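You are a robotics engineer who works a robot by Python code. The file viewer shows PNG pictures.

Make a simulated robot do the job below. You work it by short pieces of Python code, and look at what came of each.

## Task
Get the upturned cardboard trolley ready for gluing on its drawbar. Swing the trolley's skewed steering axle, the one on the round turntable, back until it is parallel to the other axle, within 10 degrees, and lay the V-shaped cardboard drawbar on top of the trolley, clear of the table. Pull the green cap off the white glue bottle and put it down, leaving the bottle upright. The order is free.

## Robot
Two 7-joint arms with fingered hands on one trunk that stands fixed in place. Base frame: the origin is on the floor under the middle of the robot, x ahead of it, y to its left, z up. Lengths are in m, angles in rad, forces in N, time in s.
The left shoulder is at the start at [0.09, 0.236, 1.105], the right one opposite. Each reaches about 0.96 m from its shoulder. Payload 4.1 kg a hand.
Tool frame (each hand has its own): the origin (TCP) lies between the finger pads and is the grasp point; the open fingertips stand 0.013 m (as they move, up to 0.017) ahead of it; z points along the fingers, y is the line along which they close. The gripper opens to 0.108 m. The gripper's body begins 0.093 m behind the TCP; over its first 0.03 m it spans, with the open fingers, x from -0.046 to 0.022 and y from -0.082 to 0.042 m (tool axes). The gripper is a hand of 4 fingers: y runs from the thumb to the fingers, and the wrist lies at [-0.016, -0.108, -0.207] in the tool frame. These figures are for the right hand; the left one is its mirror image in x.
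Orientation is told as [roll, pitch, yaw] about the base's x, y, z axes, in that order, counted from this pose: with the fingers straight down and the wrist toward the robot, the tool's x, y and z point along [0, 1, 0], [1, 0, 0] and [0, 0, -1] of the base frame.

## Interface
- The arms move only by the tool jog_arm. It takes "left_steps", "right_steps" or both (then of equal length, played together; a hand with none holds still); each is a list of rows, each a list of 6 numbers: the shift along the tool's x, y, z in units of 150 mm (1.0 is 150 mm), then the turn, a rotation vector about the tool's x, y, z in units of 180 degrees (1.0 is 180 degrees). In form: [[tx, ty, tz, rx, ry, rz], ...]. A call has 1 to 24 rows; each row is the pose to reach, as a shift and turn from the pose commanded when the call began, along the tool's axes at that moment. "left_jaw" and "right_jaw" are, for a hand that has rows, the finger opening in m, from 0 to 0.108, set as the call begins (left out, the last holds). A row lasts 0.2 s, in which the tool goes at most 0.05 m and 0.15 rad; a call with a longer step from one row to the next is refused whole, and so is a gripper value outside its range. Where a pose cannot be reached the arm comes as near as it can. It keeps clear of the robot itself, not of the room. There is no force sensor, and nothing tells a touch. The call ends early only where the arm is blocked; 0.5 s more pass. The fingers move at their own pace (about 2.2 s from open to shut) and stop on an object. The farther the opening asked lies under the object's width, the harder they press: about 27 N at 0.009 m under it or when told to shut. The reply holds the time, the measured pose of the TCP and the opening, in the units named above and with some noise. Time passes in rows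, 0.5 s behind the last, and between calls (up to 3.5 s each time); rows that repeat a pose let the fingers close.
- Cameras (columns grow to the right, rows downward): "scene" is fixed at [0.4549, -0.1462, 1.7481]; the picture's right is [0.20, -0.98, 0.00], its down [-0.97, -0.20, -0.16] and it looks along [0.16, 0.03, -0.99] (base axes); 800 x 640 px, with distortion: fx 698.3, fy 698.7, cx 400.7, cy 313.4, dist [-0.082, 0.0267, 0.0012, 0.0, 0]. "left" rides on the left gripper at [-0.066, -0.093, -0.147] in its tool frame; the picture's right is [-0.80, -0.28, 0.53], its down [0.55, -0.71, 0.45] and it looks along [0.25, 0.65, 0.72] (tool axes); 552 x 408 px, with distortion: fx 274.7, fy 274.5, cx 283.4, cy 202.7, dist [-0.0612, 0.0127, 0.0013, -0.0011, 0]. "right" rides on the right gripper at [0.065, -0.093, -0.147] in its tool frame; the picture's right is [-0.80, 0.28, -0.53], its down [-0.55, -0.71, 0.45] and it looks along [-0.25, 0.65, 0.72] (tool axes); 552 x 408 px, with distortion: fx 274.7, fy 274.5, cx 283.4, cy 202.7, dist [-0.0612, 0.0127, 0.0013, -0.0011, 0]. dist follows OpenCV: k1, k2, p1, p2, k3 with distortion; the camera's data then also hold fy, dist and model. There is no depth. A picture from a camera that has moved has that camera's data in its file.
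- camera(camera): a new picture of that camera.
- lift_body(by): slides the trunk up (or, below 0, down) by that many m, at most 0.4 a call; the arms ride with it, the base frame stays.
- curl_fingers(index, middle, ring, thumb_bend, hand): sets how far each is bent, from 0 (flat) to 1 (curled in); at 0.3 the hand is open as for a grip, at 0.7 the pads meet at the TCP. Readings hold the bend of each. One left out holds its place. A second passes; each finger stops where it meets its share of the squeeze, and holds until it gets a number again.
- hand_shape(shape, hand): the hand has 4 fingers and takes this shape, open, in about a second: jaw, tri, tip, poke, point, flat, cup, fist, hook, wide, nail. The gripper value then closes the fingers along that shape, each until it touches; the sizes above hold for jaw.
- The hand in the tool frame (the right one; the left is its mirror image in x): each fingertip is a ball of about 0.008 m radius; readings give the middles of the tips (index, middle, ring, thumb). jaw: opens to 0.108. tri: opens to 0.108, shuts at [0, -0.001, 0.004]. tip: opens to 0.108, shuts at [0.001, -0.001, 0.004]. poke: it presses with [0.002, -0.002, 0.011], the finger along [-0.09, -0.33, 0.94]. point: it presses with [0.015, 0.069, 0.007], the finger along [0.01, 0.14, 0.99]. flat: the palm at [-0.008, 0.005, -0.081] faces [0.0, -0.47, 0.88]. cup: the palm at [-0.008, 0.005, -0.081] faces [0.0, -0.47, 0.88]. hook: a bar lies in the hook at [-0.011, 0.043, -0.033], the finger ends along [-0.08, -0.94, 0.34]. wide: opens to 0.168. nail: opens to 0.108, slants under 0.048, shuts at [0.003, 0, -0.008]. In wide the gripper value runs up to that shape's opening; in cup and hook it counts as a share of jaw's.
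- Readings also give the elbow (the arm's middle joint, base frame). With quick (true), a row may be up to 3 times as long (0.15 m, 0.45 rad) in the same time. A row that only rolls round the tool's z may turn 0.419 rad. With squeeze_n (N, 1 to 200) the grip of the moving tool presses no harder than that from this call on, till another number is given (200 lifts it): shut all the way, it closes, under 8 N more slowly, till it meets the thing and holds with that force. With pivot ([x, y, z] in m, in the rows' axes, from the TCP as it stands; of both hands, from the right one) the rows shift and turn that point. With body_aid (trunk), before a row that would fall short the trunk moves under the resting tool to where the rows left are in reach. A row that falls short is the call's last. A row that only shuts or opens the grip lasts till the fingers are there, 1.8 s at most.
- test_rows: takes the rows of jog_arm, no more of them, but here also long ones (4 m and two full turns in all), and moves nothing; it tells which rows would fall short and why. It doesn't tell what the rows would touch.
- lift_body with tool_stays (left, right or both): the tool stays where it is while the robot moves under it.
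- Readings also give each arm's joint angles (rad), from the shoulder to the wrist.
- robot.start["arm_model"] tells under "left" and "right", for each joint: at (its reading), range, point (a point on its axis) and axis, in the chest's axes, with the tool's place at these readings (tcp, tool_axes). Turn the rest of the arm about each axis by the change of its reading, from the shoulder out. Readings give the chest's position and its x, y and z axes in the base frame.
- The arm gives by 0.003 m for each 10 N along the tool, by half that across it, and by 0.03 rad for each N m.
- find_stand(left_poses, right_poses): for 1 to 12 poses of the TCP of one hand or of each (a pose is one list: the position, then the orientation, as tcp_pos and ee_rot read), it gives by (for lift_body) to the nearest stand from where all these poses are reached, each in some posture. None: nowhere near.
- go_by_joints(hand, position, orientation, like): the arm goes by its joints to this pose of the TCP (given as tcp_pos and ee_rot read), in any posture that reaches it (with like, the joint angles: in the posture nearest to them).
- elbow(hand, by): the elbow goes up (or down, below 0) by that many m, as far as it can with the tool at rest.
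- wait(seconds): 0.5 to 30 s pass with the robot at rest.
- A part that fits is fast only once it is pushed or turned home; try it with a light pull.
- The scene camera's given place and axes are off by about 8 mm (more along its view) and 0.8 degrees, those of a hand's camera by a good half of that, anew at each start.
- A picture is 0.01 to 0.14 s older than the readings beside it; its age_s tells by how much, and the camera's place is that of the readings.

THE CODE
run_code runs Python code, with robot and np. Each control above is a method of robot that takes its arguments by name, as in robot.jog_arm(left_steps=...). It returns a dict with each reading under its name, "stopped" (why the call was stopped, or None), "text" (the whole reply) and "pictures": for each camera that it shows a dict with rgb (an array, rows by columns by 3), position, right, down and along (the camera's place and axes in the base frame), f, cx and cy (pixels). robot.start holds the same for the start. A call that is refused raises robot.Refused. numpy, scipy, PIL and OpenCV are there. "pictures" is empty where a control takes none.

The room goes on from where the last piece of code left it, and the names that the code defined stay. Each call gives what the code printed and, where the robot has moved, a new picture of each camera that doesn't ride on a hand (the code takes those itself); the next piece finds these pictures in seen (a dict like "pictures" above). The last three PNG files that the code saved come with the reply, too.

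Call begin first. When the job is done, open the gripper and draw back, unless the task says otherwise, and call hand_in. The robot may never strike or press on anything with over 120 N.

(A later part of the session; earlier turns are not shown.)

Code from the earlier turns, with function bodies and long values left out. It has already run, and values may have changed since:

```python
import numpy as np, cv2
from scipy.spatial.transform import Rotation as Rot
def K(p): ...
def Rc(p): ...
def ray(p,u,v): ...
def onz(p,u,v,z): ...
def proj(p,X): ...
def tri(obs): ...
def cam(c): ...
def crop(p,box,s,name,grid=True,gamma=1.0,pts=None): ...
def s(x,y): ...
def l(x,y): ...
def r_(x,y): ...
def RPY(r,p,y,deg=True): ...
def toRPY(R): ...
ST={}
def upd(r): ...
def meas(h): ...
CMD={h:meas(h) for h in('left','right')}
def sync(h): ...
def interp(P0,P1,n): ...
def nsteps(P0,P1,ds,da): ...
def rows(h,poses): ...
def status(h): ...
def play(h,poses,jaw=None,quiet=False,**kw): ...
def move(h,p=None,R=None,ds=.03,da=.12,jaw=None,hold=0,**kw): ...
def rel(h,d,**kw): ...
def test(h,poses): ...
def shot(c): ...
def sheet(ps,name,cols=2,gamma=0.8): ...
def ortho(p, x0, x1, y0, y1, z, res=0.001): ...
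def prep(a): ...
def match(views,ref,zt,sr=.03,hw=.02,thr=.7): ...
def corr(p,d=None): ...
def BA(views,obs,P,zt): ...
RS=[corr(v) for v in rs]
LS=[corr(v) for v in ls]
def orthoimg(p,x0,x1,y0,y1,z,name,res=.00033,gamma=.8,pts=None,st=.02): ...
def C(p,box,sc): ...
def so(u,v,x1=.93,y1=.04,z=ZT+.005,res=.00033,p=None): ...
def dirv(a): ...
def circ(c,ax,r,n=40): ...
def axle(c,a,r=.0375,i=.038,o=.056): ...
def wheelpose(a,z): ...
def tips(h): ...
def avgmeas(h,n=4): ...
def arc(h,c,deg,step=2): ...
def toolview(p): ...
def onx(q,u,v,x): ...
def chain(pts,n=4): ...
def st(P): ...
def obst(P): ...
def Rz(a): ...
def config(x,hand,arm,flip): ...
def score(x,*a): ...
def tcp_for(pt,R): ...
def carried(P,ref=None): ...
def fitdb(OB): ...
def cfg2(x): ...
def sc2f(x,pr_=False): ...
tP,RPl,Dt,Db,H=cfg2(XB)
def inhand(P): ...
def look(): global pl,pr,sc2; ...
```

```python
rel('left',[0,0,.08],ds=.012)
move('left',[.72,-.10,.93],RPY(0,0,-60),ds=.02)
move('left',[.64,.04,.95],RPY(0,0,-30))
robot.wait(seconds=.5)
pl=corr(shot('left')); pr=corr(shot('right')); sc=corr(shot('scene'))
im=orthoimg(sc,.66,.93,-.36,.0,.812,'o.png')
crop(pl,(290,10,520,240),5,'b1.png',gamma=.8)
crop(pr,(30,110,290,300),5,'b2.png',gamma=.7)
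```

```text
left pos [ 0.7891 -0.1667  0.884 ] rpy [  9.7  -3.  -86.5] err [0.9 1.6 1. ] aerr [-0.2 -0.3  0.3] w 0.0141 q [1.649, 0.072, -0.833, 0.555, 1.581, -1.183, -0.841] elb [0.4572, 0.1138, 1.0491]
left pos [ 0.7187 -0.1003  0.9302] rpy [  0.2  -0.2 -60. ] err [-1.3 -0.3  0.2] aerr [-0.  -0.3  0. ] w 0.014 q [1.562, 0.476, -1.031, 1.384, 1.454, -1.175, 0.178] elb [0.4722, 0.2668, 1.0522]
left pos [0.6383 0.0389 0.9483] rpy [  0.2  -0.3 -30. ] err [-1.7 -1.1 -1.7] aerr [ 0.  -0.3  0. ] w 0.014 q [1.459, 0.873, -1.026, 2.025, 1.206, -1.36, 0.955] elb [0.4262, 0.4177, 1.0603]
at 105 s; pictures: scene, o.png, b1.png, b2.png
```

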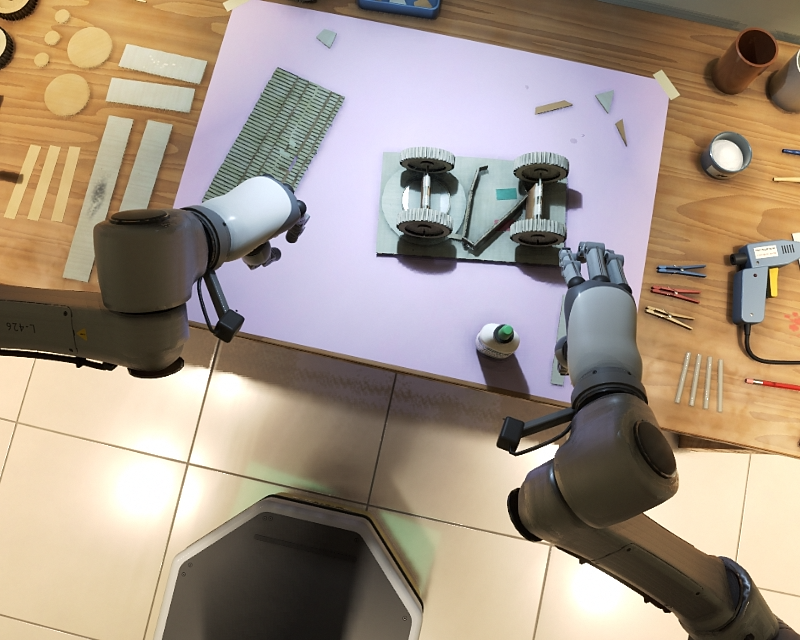

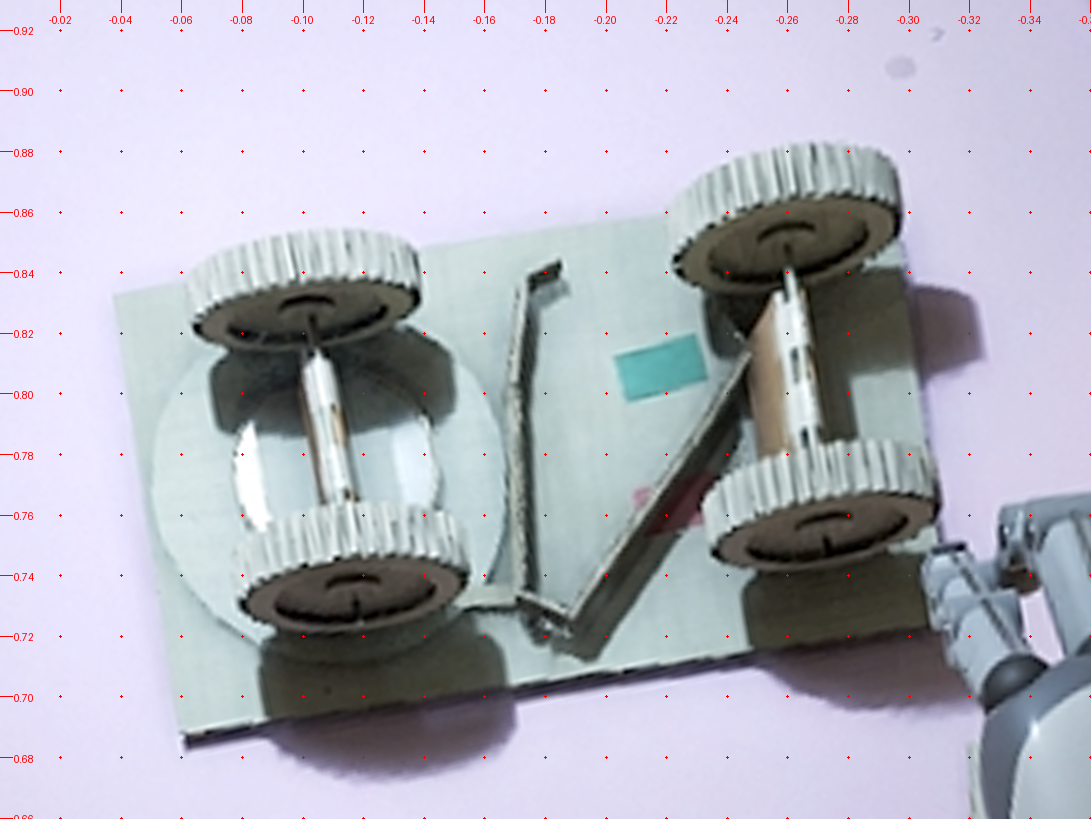

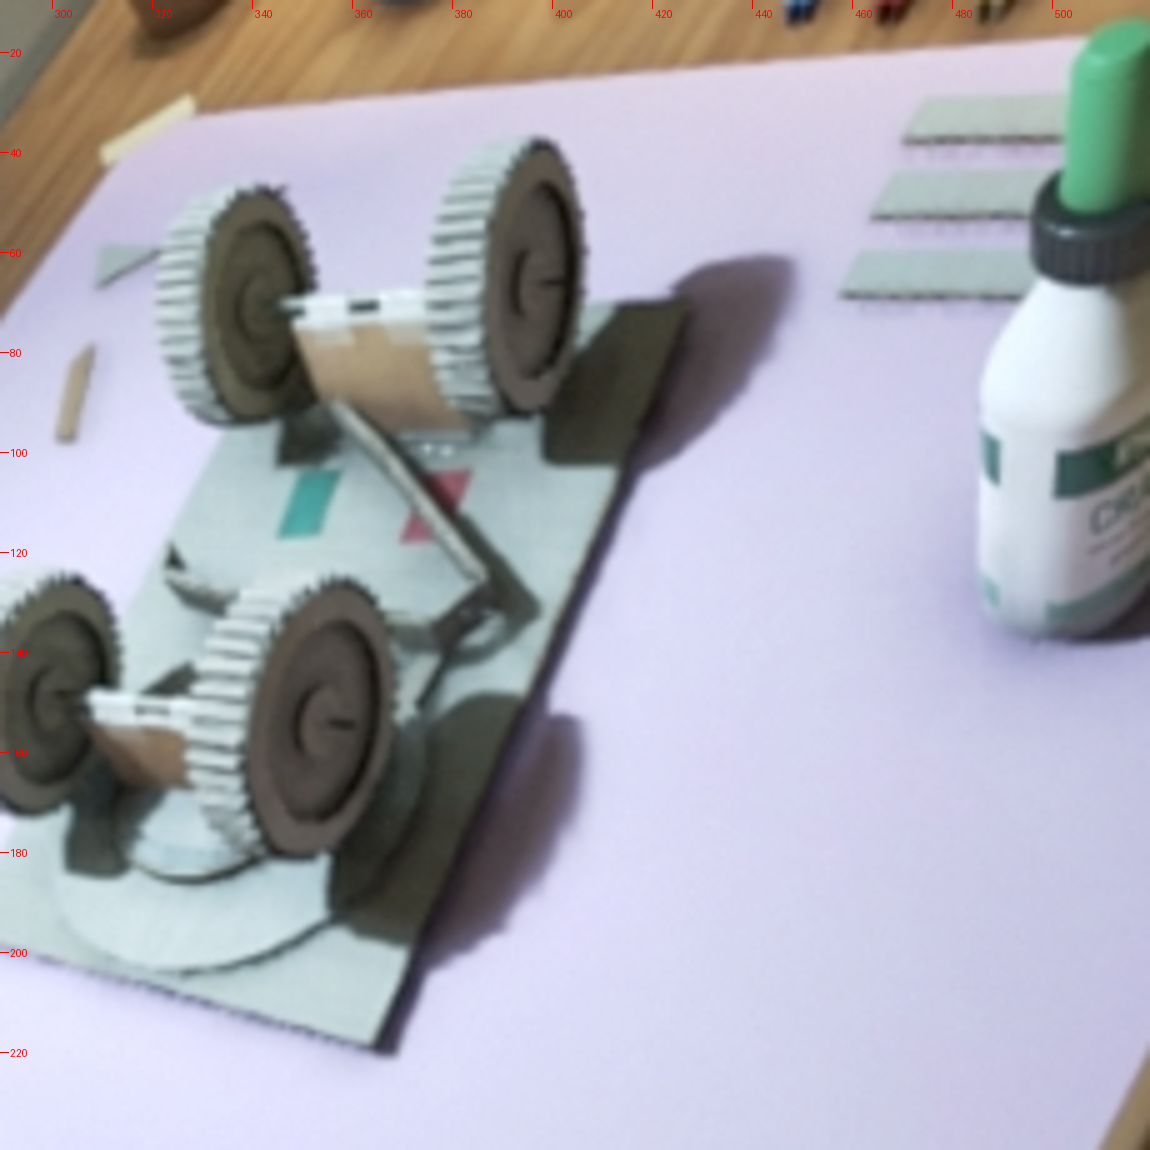

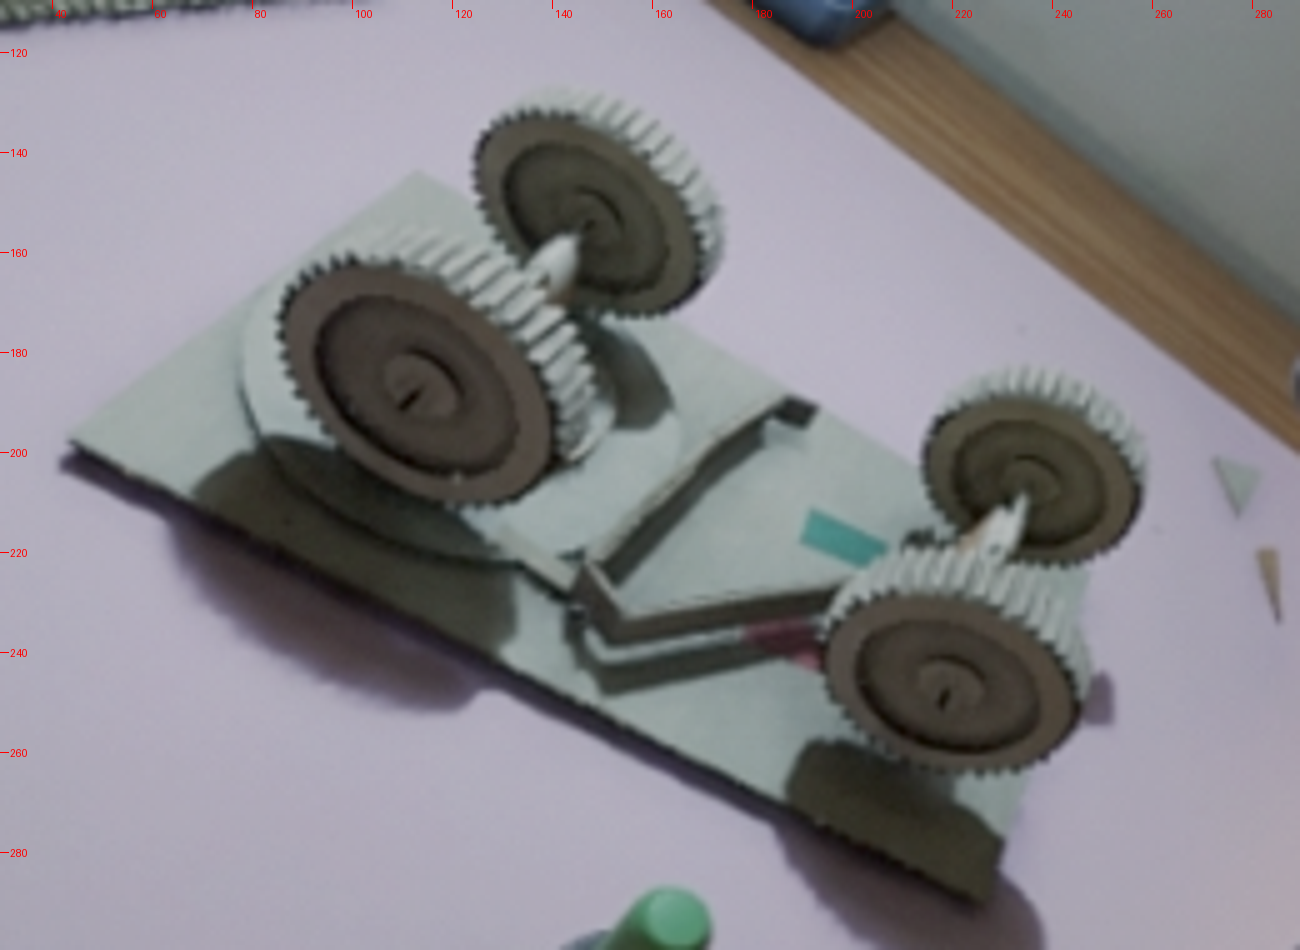

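```python
b=C(pl,(290,10),5); a=C(pr,(30,110),5); S=lambda u,v: so(u,v,.93,.0,.812,.00033,sc)
for n,o in dict(tipR=[b(487,577),a(622,613),S(570,615)],tipL=[b(437,625),a(588,560),S(523,592)],endR=[b(335,402),S(750,355)],endL=[b(168,572),a(785,398),S(525,280)]).items(): print(n,*tri(o))
BC=np.array([.6054,-.2444,0])
def ell(z,a,b,yaw=0,n=36):
    t=np.linspace(0,2*np.pi,n,endpoint=False); return BC+np.c_[a*np.cos(t),b*np.sin(t),np.full(n,z)]@Rz(yaw).T
def bottle(yaw=5): return np.vstack([ell(.895,.0065,.0065,n=16),ell(.862,.008,.008,n=16),ell(.862,.013,.013,n=24),ell(.850,.013,.013,n=24),ell(.823,.018,.028,yaw),ell(.755,.018,.028,yaw)])
def bc(p,name,sc_=6,pts=None,z=.825,hw=70):
    u,v=proj(p,BC+[0,0,z])[0].astype(int); crop(p,(u-hw,v-hw-10,u+hw,v+hw+10),sc_,name,gamma=.7,pts=pts)
bc(LS[2],'b1.png',pts=bottle()); bc(RS[5],'b2.png',pts=bottle()); bc(RS[0],'b3.png',pts=bottle())
```

```text
tipR [ 0.7347 -0.1882  0.7836] [0.0005 0.0013 0.0014]
tipL [ 0.7432 -0.1715  0.7814] [0.0015 0.0019 0.0021]
endR [ 0.8266 -0.2506  0.779 ] [0.0011 0.0011]
endL [ 0.8529 -0.174   0.7752] [0.0002 0.0003 0.0004]
at 105 s; pictures: b1.png, b2.png, b3.png
```

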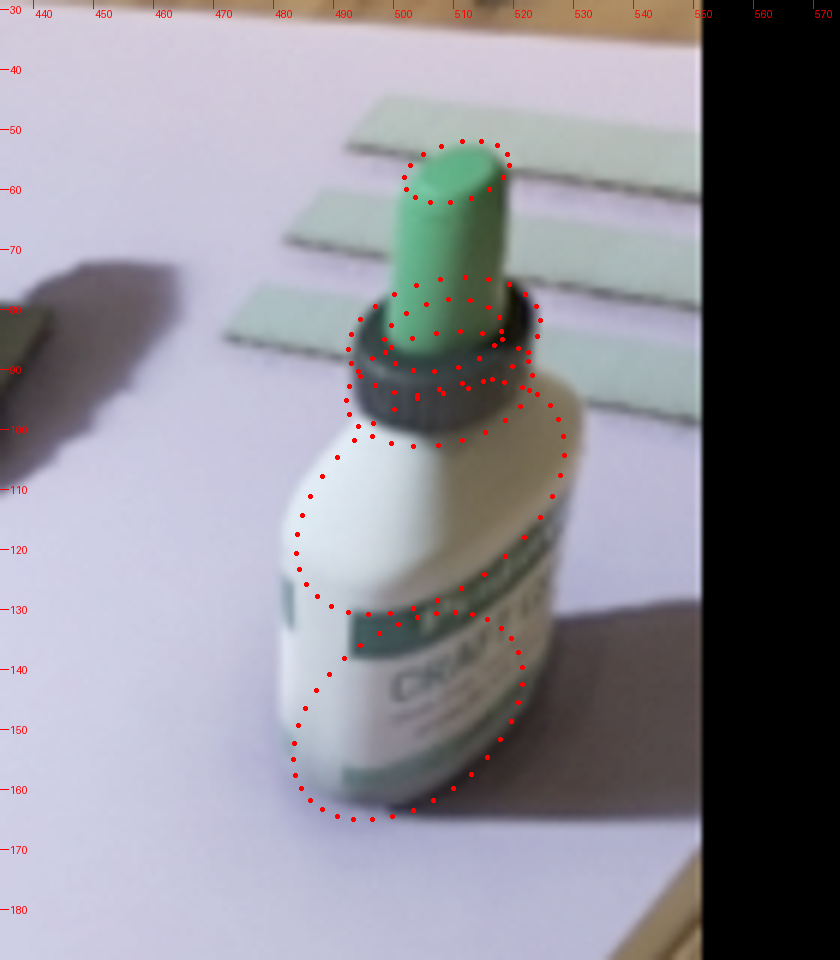

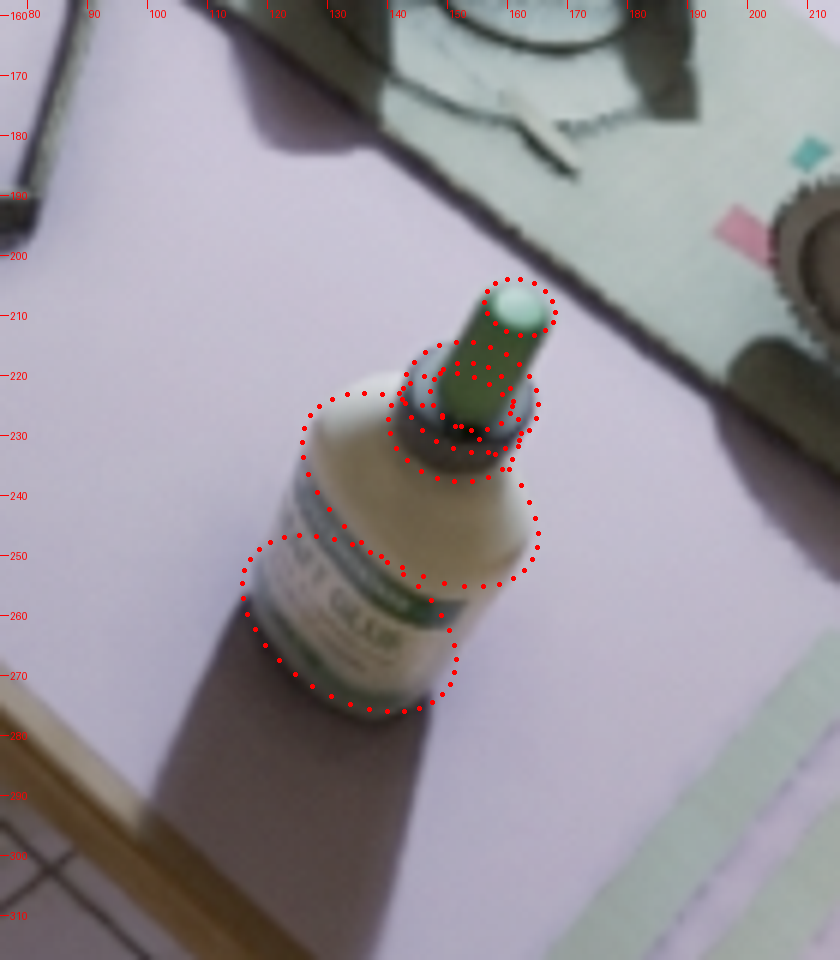

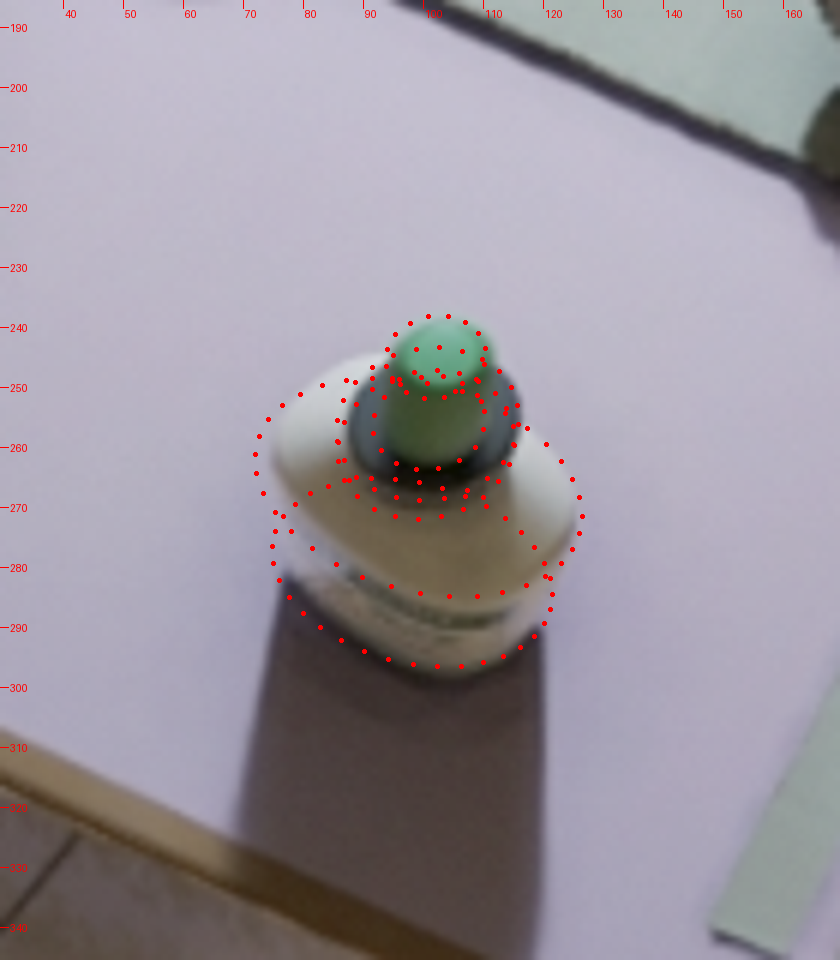

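```python
bc(LS[2],'b1.png',pts=bottle(-10)); bc(RS[0],'b3.png',pts=bottle(-10))
RB=RPY(-52,0,-10); tB=tcp_for([BC[0],BC[1],.797],RB)
preB=tB-RB[:,2]*.09
RCp=RPY(0,0,40); tC=np.array([BC[0],BC[1],.885])
print(tB,preB)
print(test('left',[(preB+[0,.05,.06],RB),(preB,RB),(tB,RB)]))
print(test('right',[(tC+[0,0,.08],RCp),(tC,RCp),(np.array([.62,-.10,.95]),RPY(0,0,30)),(np.array([.62,-.10,.772]),RPY(0,0,30))]))
def fk(h,q=None):
    A=robot.start['arm_model'][h]; q=ST[h+'_joint angles'] if q is None else q
    R=np.eye(3);t=np.zeros(3);P=[];AX=[]
    for i in range(7):
        p=R@np.array(A['point'][i])+t; ax=R@np.array(A['axis'][i]); P.append(p);AX.append(ax)
        Q=Rot.from_rotvec(ax/np.linalg.norm(ax)*(q[i]-A['at'][i])).as_matrix(); R=Q@R; t=Q@(t-p)+p
    P.append(R@np.array(A['tcp'])+t); Cx=np.array(ST['chest axes'])
    return np.array(P)@Cx+ST['chest position'],np.array(AX)@Cx
print(fk('left'))
```

```text
[ 0.6064 -0.2414  0.7995] [ 0.6188 -0.1715  0.8549]
every row is in reach
left fingertips at the last pose, as now bent (base frame): [[0.62, -0.249, 0.798], [0.61, -0.197, 0.823], [0.611, -0.179, 0.815], [0.591, -0.243, 0.797]]
every row is in reach
right fingertips at the last pose, as now bent (base frame): [[0.668, -0.062, 0.767], [0.678, -0.078, 0.767], [0.687, -0.093, 0.771], [0.57, -0.137, 0.769]]
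(array([[0.0716, 0.1651, 1.0098],
       [0.0932, 0.233 , 1.0282],
       [0.1892, 0.2956, 1.0363],
       [0.4294, 0.4159, 1.0625],
       [0.4708, 0.3165, 1.0862],
       [0.5484, 0.1081, 1.1582],
       [0.5775, 0.0914, 1.1146],
       [0.6362, 0.0396, 0.9523]]), array([[-0.0002, -0.9553, -0.2957],
       [ 0.1119, -0.2938,  0.9493],
       [-0.8352, -0.5455, -0.0705],
       [ 0.1834, -0.1554, -0.9707],
       [-0.0996,  0.9794, -0.1757],
       [-0.8482, -0.1759, -0.4996],
       [-0.5296,  0.302 ,  0.7927]]))
at 105 s; pictures: scene, b1.png, b3.png
```

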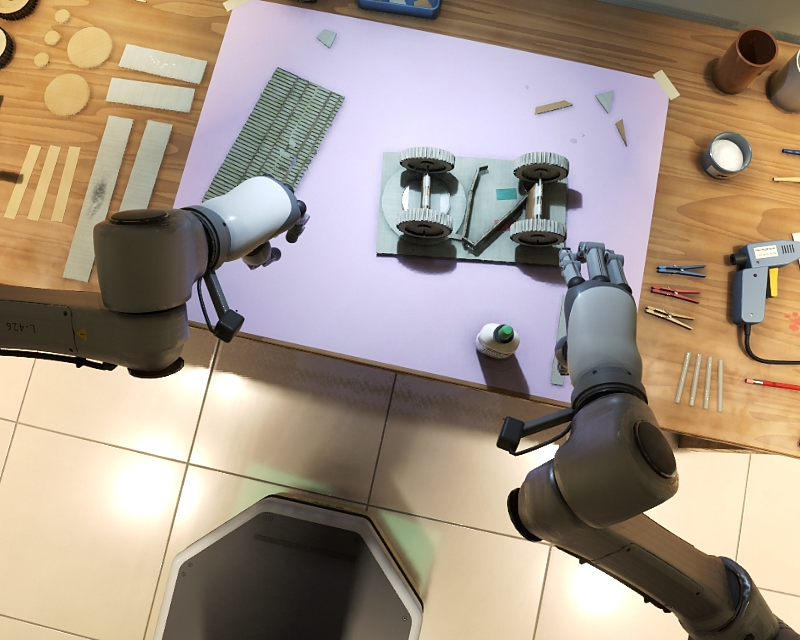

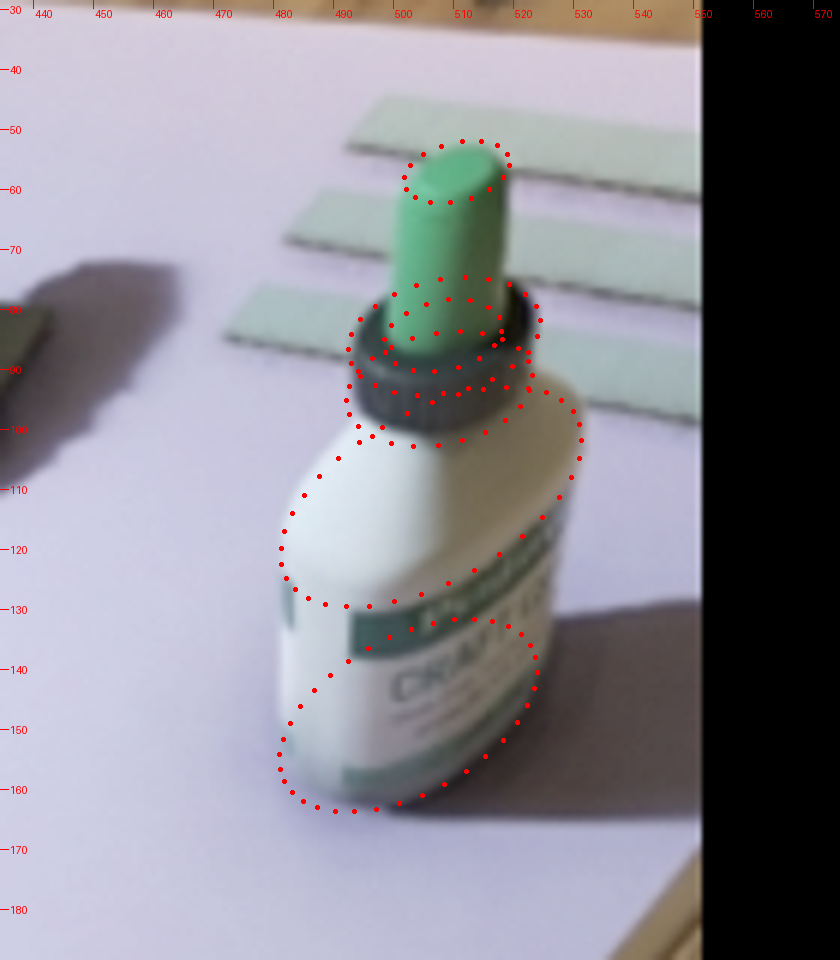

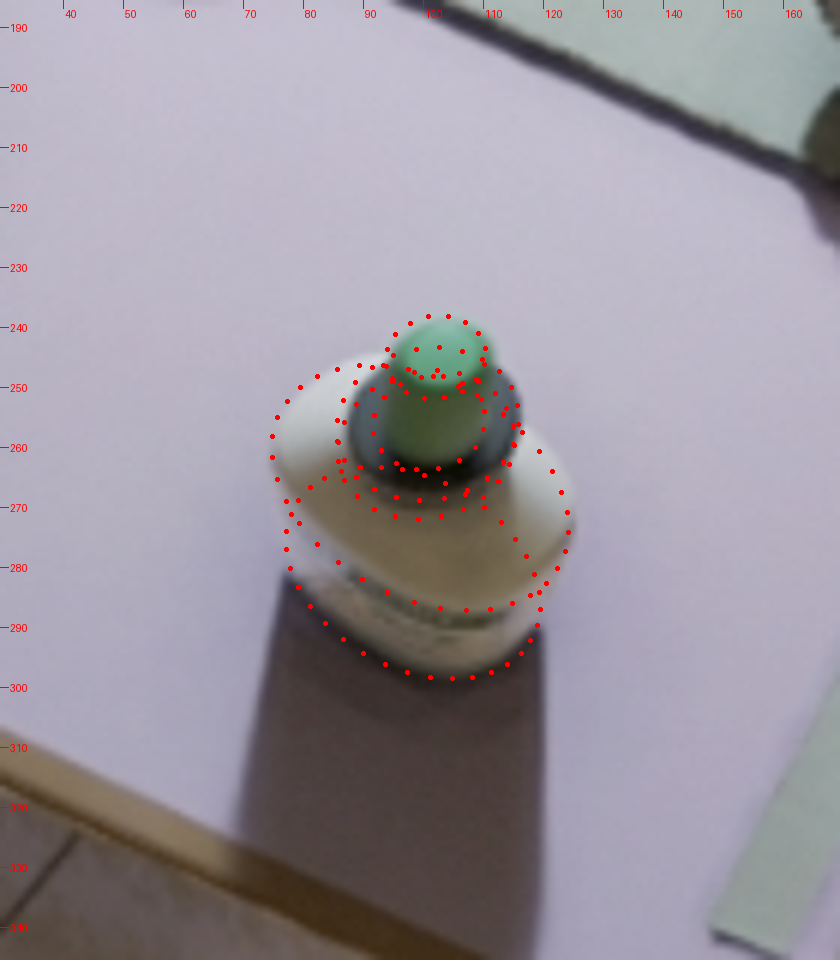

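```python
upd(robot.hand_shape(shape='tri',hand='left')); upd(robot.hand_shape(shape='tri',hand='right'))
sync('left');sync('right')
move('right',[.64,-.33,.98],RPY(0,-5,40),jaw=.04)
move('left',preB+[-.005,.06,.07],RB,jaw=.062,da=.1)
print(fk('left')[0])
move('left',preB,RB,ds=.02)
print(fk('left'))
pl=corr(shot('left')); pr=corr(shot('right'))
crop(pl,(100,0,552,408),2,'b1.png',gamma=.7,pts=bottle(-10))
crop(pr,(0,0,400,408),2,'b2.png',gamma=.7,pts=bottle(-10))
```

```text
right pos [ 0.6413 -0.3287  0.9806] rpy [ 0.5 -5.3 40.4] err [1.3 1.3 0.6] aerr [0.6 0.  0.4] w 0.0408 q [0.916, 1.21, -0.279, 1.901, 1.566, -1.431, 0.103] elb [0.2964, -0.5552, 0.9887]
left pos [ 0.6151 -0.1118  0.9263] rpy [-52.4   0.5  -9.9] err [ 1.3 -0.3  1.4] aerr [-0.3  0.5  0.1] w 0.0622 q [1.077, 0.6, -0.855, 2.049, 0.824, -1.018, 1.707] elb [0.4277, 0.3694, 0.895]
[[ 0.0702  0.1653  1.0093]
 [ 0.0894  0.2355  1.0203]
 [ 0.186   0.2833  0.9806]
 [ 0.4275  0.3688  0.8956]
 [ 0.4651  0.2705  0.9284]
 [ 0.5345  0.0785  1.0422]
 [ 0.561   0.0384  1.0155]
 [ 0.6109 -0.1116  0.9289]]
left pos [ 0.6185 -0.1712  0.8577] rpy [-52.3   0.5 -10. ] err [-0.3  0.3  2.8] aerr [-0.2  0.5 -0. ] w 0.0622 q [1.021, 0.436, -0.958, 1.909, 0.642, -0.955, 1.714] elb [0.4233, 0.3144, 0.8506]
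(array([[ 0.0705,  0.1653,  1.0084],
       [ 0.089 ,  0.2358,  1.0183],
       [ 0.1861,  0.2683,  0.9661],
       [ 0.425 ,  0.3156,  0.8497],
       [ 0.464 ,  0.2148,  0.8712],
       [ 0.5398,  0.0184,  0.9728],
       [ 0.5664, -0.0216,  0.946 ],
       [ 0.6164, -0.1713,  0.8591]]), array([[-0.    , -0.9552, -0.296 ],
       [ 0.5227, -0.2524,  0.8143],
       [-0.8447, -0.2827,  0.4545],
       [-0.3611, -0.3257, -0.8738],
       [-0.0925,  0.945 , -0.314 ],
       [-0.8449, -0.2413, -0.4774],
       [-0.4835,  0.7264,  0.4885]]))
at 113 s; pictures: scene, b1.png, b2.png
```

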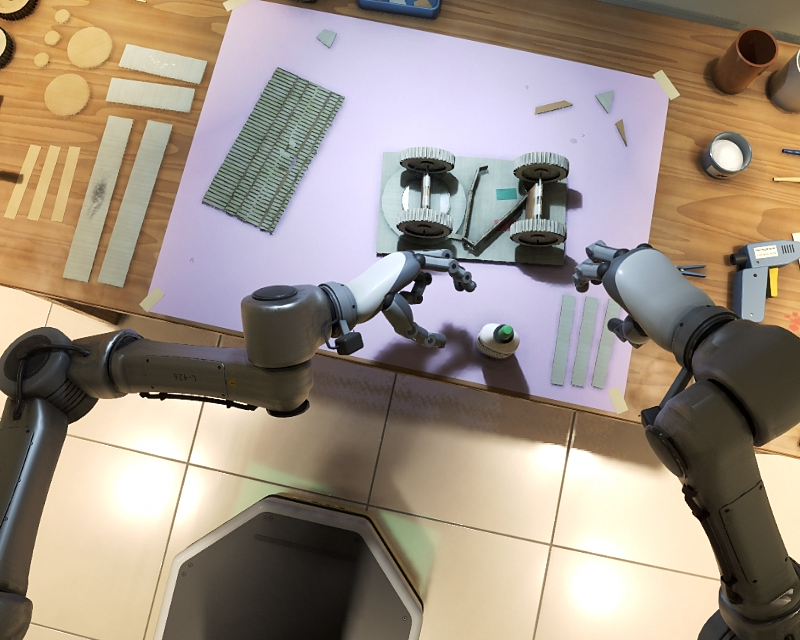

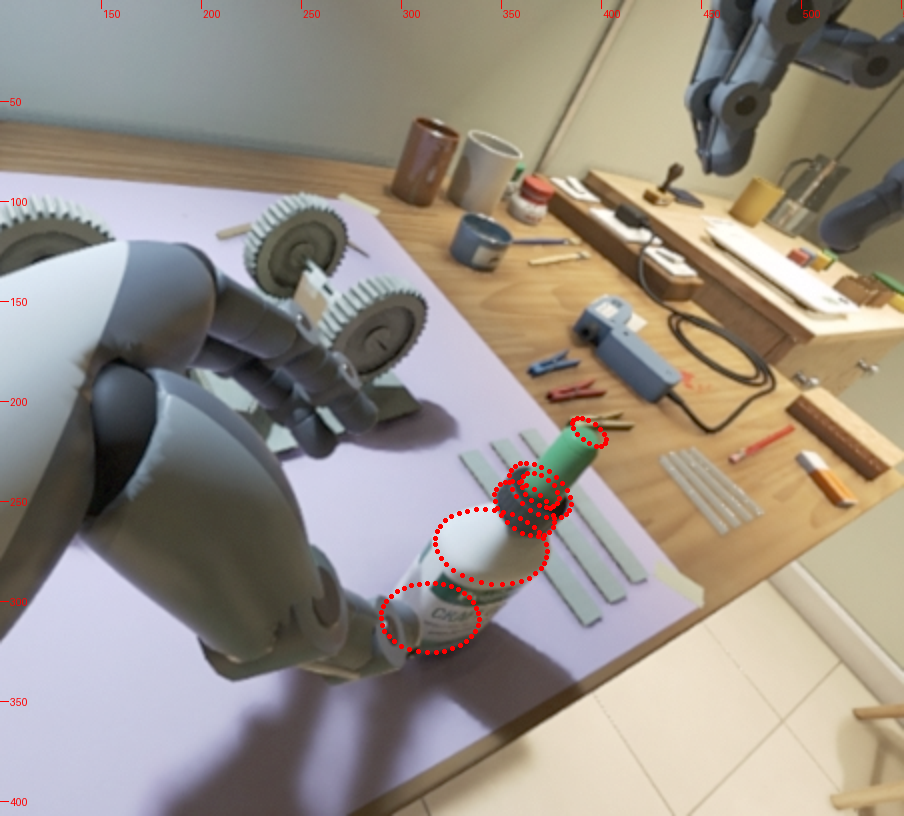

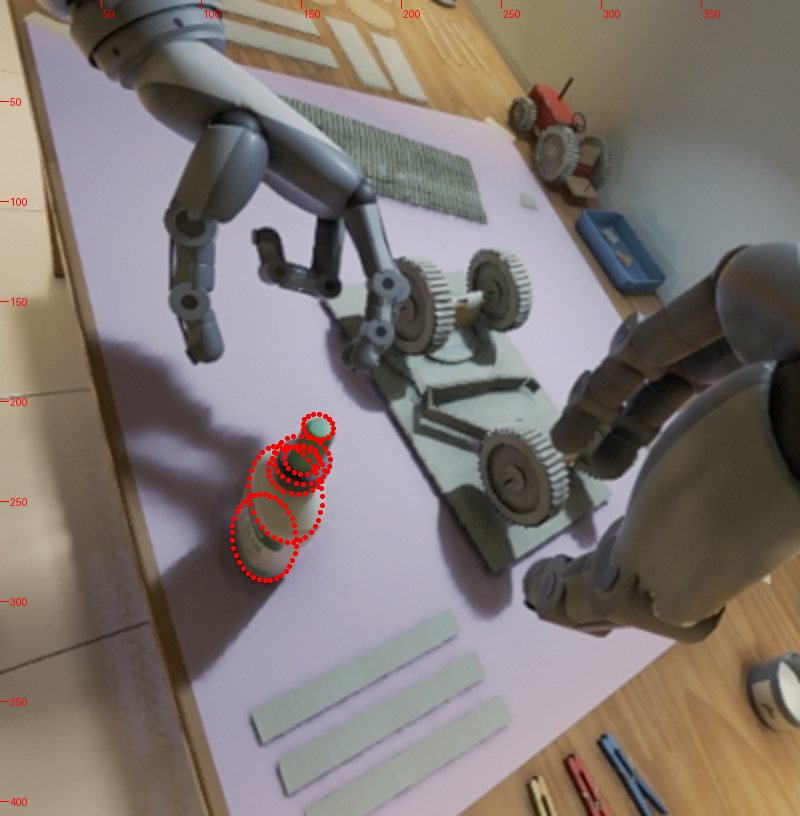

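```python
r=upd(robot.lift_body(by=.07,tool_stays='both')); print(r['stopped'],ST['chest position']); status('left'); status('right')
CMD['left']=(CMD['left'][0]+[0,0,.0015],CMD['left'][1])
move('left',tB,RB,ds=.012)
print(ST['left_fingertips'],tips('left'),fk('left')[0])
pl=corr(shot('left')); pr=corr(shot('right'))
crop(pl,(150,80,450,380),3,'b1.png',gamma=.7,pts=bottle(-10))
bc(pr,'b2.png',pts=tips('left'))
```

```text
None [0.0048, -0.0008, 1.0764]
left pos [ 0.6194 -0.1729  0.8561] rpy [-52.3   0.5 -10. ] err [ 0.6 -1.4  1.2] aerr [-0.2  0.5 -0. ] w 0.0622 q [0.922, 0.412, -1.018, 1.845, 0.548, -0.853, 1.684] elb [0.4028, 0.3189, 0.8785]
right pos [ 0.64   -0.3301  0.9794] rpy [ 0.  -5.  40.2] err [ 0.  -0.1 -0.6] aerr [-0.   0.   0.2] w 0.0377 q [0.771, 1.189, -0.29, 1.96, 1.475, -1.335, 0.086] elb [0.2826, -0.5607, 1.0178]
left pos [ 0.6069 -0.2426  0.8   ] rpy [-52.3   0.5 -10. ] err [ 0.5 -1.2  0.5] aerr [-0.2  0.5 -0. ] w 0.0622 q [0.873, 0.222, -1.08, 1.653, 0.391, -0.791, 1.702] elb [0.3866, 0.2503, 0.8475]
[[-0.0091, 0.0392, 0.0052], [0.0097, 0.0398, 0.0036], [0.027, -0.0068, -0.0599], [0.0038, -0.0391, 0.0029]] [[ 0.6438 -0.259   0.8037]
 [ 0.6466 -0.2465  0.7898]
 [ 0.6114 -0.1785  0.8154]
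 [ 0.5684 -0.2358  0.7955]] [[ 0.0692  0.1659  1.0779]
 [ 0.0859  0.2372  1.0854]
 [ 0.1736  0.2504  1.0124]
 [ 0.3863  0.2511  0.8462]
 [ 0.4307  0.1502  0.8454]
 [ 0.5278 -0.0504  0.9158]
 [ 0.5544 -0.0903  0.8889]
 [ 0.6045 -0.2398  0.8016]]
at 117 s; pictures: scene, b1.png, b2.png
```

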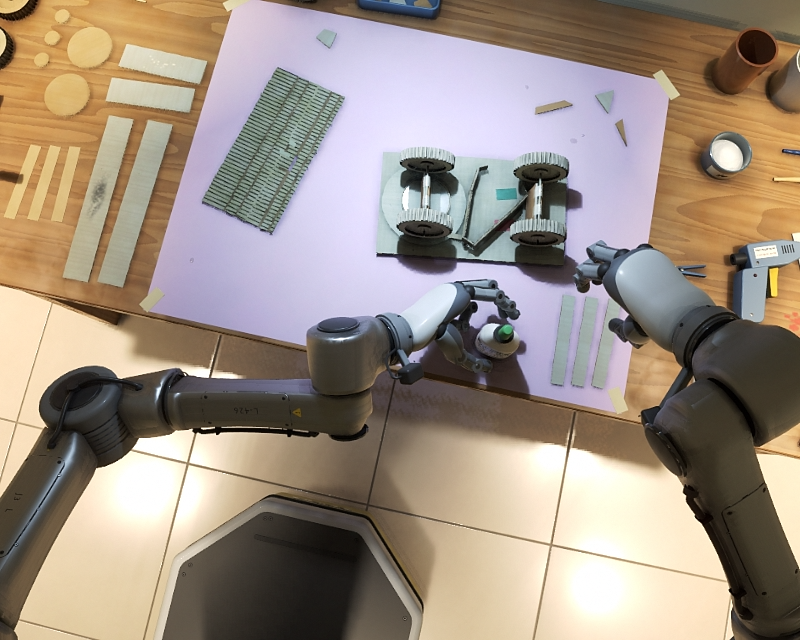

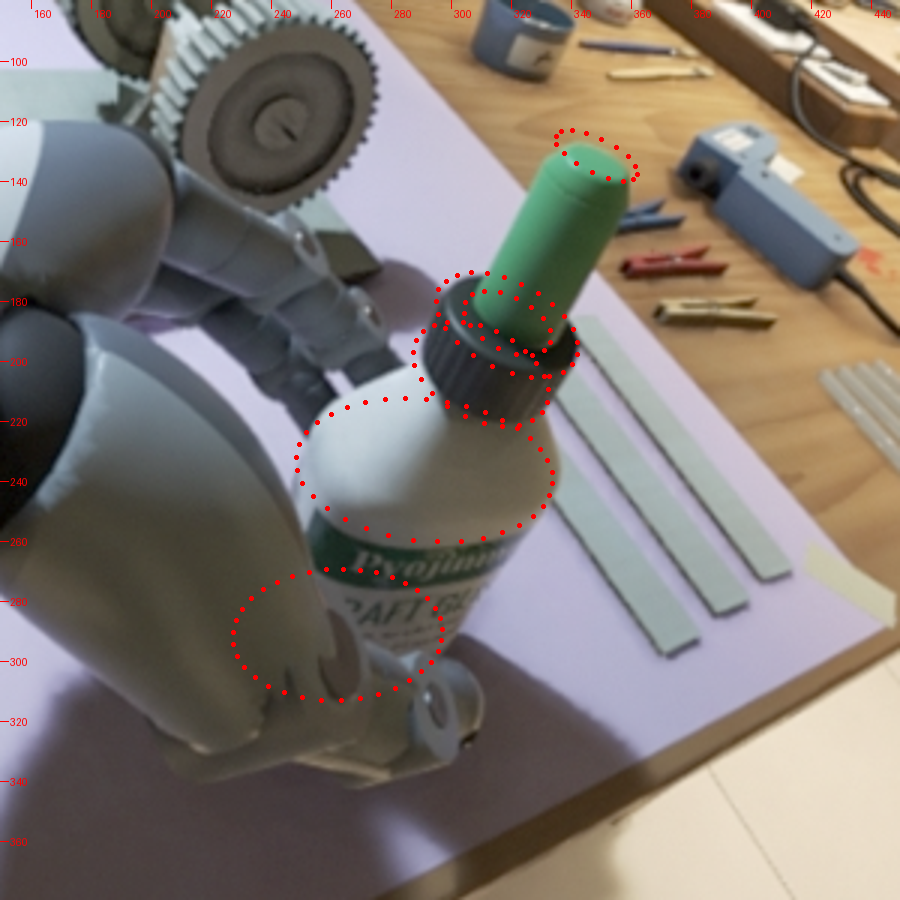

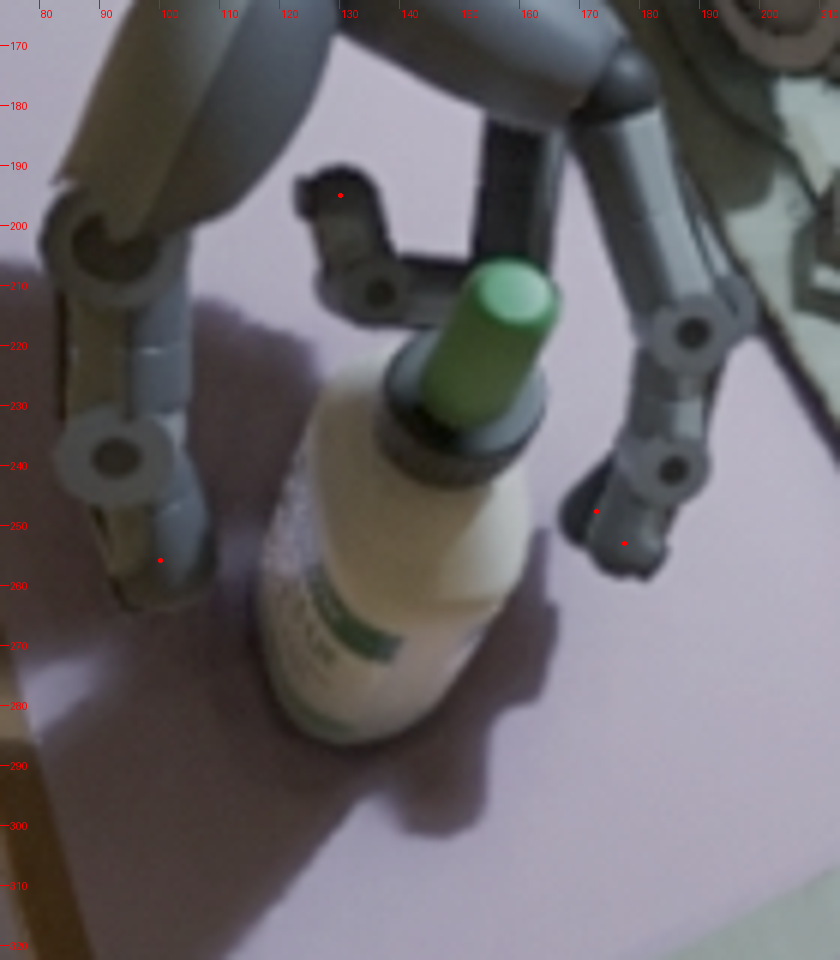

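```python
play('left',[CMD['left']]*3,jaw=.046,quiet=True)
play('left',[CMD['left']]*6,jaw=0.0,squeeze_n=7)
play('left',[CMD['left']]*4,jaw=0.0,squeeze_n=15)
print(ST['left_fingertips'],tips('left'))
pr1=corr(shot('right')); bc(pr1,'b1.png',pts=bottle(-10))
sync('right')
move('right',tC+[0,0,.06],RCp,ds=.02,jaw=.04)
robot.wait(seconds=.5)
pl=corr(shot('left')); pr=corr(shot('right')); sc=corr(shot('scene'))
print(ST['right_fingertips'])
crop(pl,(230,0,480,280),4,'b2.png',gamma=.7,pts=np.vstack([bottle(-10),tips('right')]))
crop(pr,(140,150,380,390),4,'b3.png',gamma=.7,pts=np.vstack([bottle(-10),tips('right')]))
```

```text
left pos [ 0.607  -0.2423  0.8003] rpy [-52.3   0.5 -10. ] err [ 0.6 -0.9  0.8] aerr [-0.2  0.5 -0. ] w 0.0287 q [0.873, 0.222, -1.08, 1.655, 0.391, -0.792, 1.702] elb [0.3866, 0.2503, 0.8475]
left pos [ 0.6071 -0.2424  0.8005] rpy [-52.3   0.3 -10. ] err [ 0.7 -1.   1. ] aerr [-0.2  0.4 -0. ] w 0.0272 q [0.873, 0.222, -1.08, 1.655, 0.389, -0.791, 1.702] elb [0.3866, 0.2503, 0.8475]
[[-0.0084, 0.0187, 0.004], [0.0098, 0.0183, 0.0039], [0.0264, -0.0045, -0.0713], [0.0023, -0.0249, 0.0026]] [[ 0.6241 -0.2538  0.8046]
 [ 0.6256 -0.2427  0.7903]
 [ 0.6154 -0.1702  0.8233]
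 [ 0.5824 -0.2387  0.7972]]
right pos [ 0.605  -0.2449  0.944 ] rpy [ 0.1  0.5 39.9] err [-0.4 -0.5 -1. ] aerr [-0.3  0.4 -0.1] w 0.0377 q [0.826, 1.098, -0.443, 2.149, 1.323, -1.408, 0.356] elb [0.3085, -0.5378, 1.0058]
[[0.01, 0.0272, 0.0042], [-0.0101, 0.0267, 0.0039], [-0.0267, -0.0071, -0.0586], [-0.003, -0.0282, 0.0035]]
at 124 s; pictures: scene, b1.png, b2.png, b3.png
```

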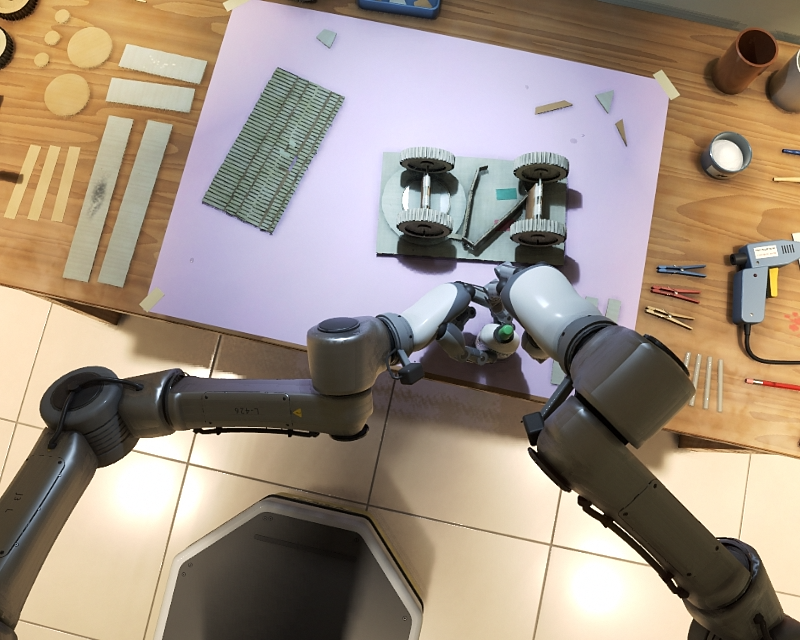

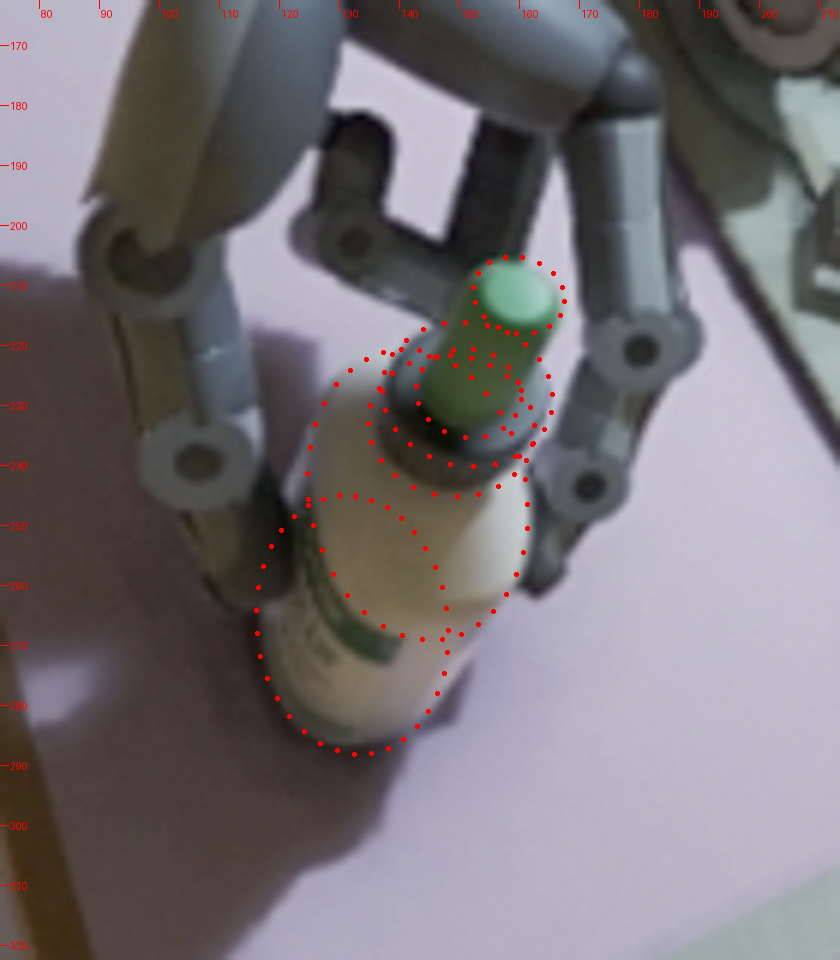

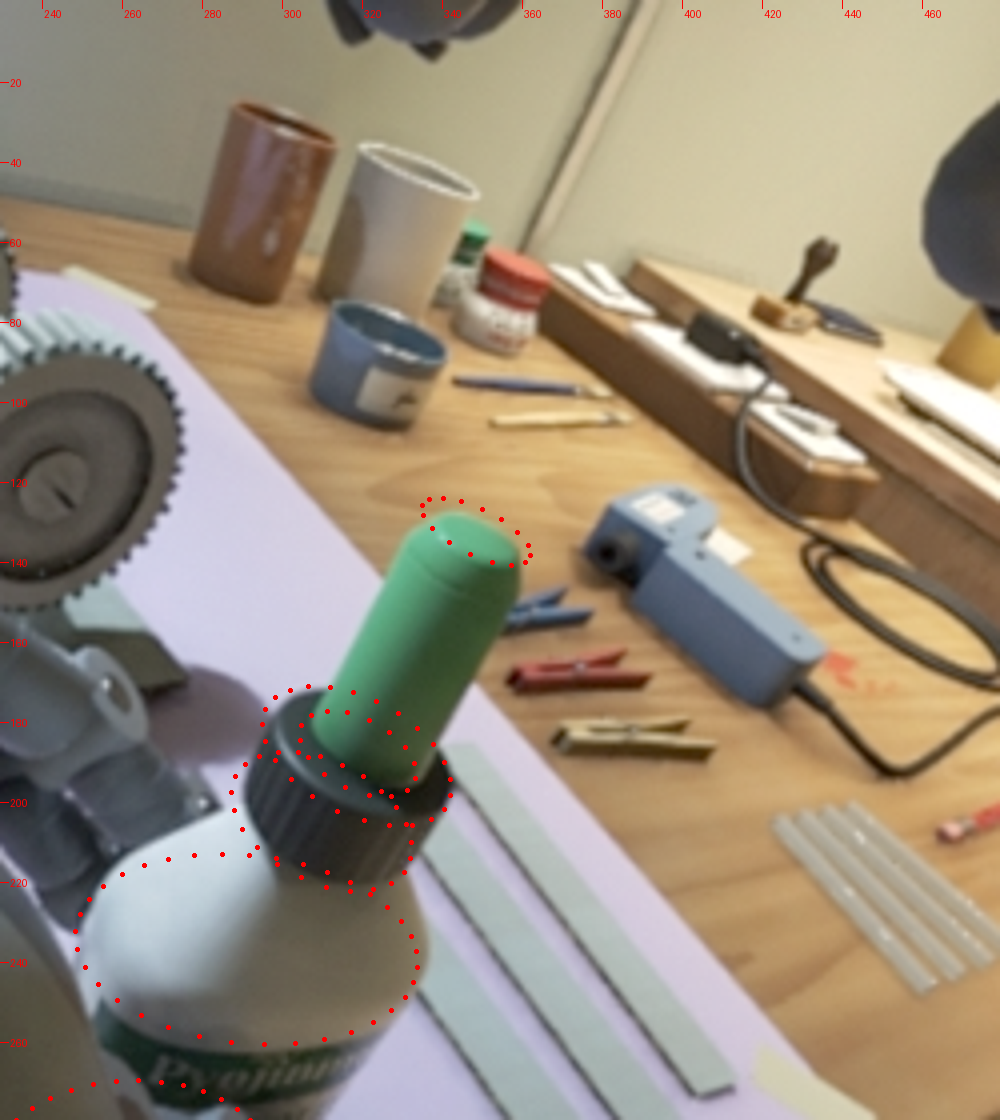

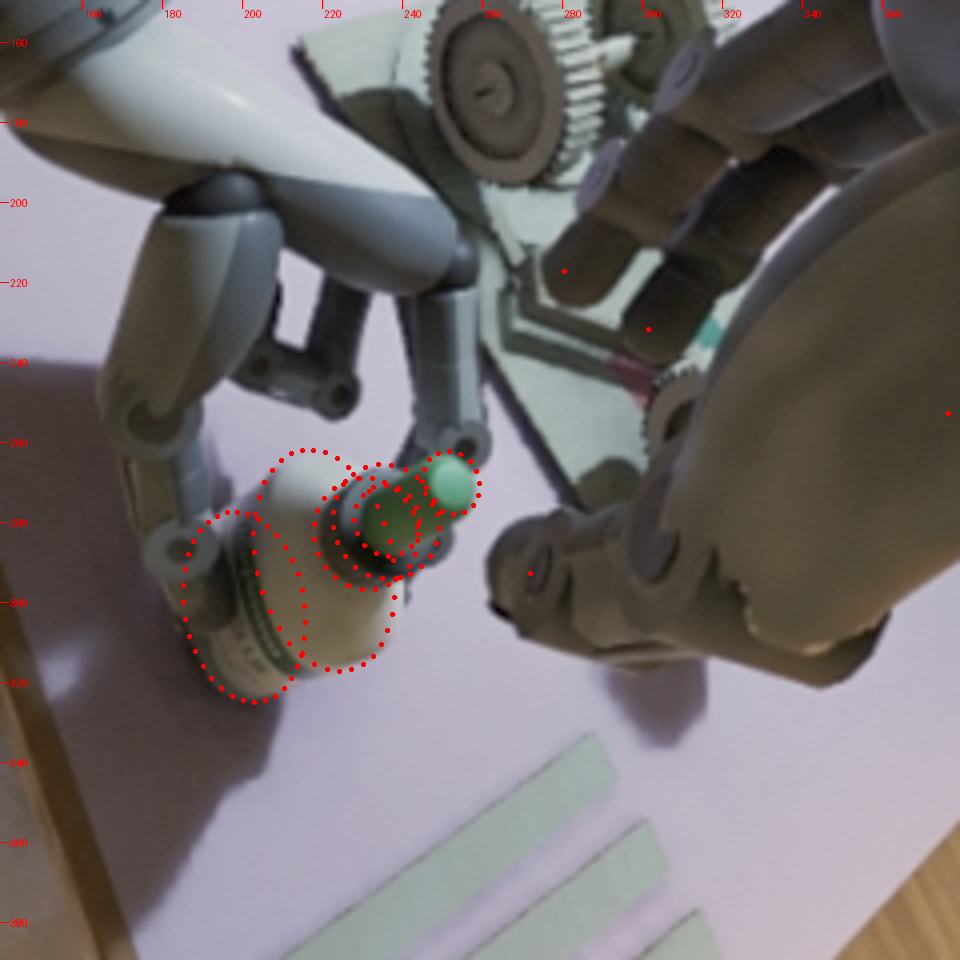

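```python
tC=np.array([BC[0]+.0005,BC[1]+.0003,.8825])
move('right',tC,RCp,ds=.012,jaw=.03)
def capl(n=''):
    global pl,pr
    pl=corr(shot('left')); pr=corr(shot('right'))
    crop(pl,(230,20,480,300),4,'b2%s.png'%n,gamma=.7,pts=np.vstack([tips('right')]))
    crop(pr,(160,150,380,370),4,'b3%s.png'%n,gamma=.7,pts=np.vstack([tips('right')]))
    print(ST['right_fingertips'],ST['left_fingertips'])
capl()
```

```text
right pos [ 0.6052 -0.2439  0.8824] rpy [ 0.3  0.1 39.8] err [-0.7  0.2 -0.1] aerr [ 0.2  0.3 -0.2] w 0.0277 q [0.71, 1.065, -0.49, 2.157, 1.204, -1.321, 0.332] elb [0.2924, -0.5374, 0.9697]
[[0.0092, 0.0222, 0.0042], [-0.0099, 0.0233, 0.0041], [-0.0272, -0.0074, -0.0602], [-0.001, -0.0222, 0.0029]] [[-0.0096, 0.0182, 0.0038], [0.0098, 0.0183, 0.0039], [0.0264, -0.0045, -0.0713], [0.0023, -0.0249, 0.0026]]
at 126 s; pictures: scene, b2.png, b3.png
```

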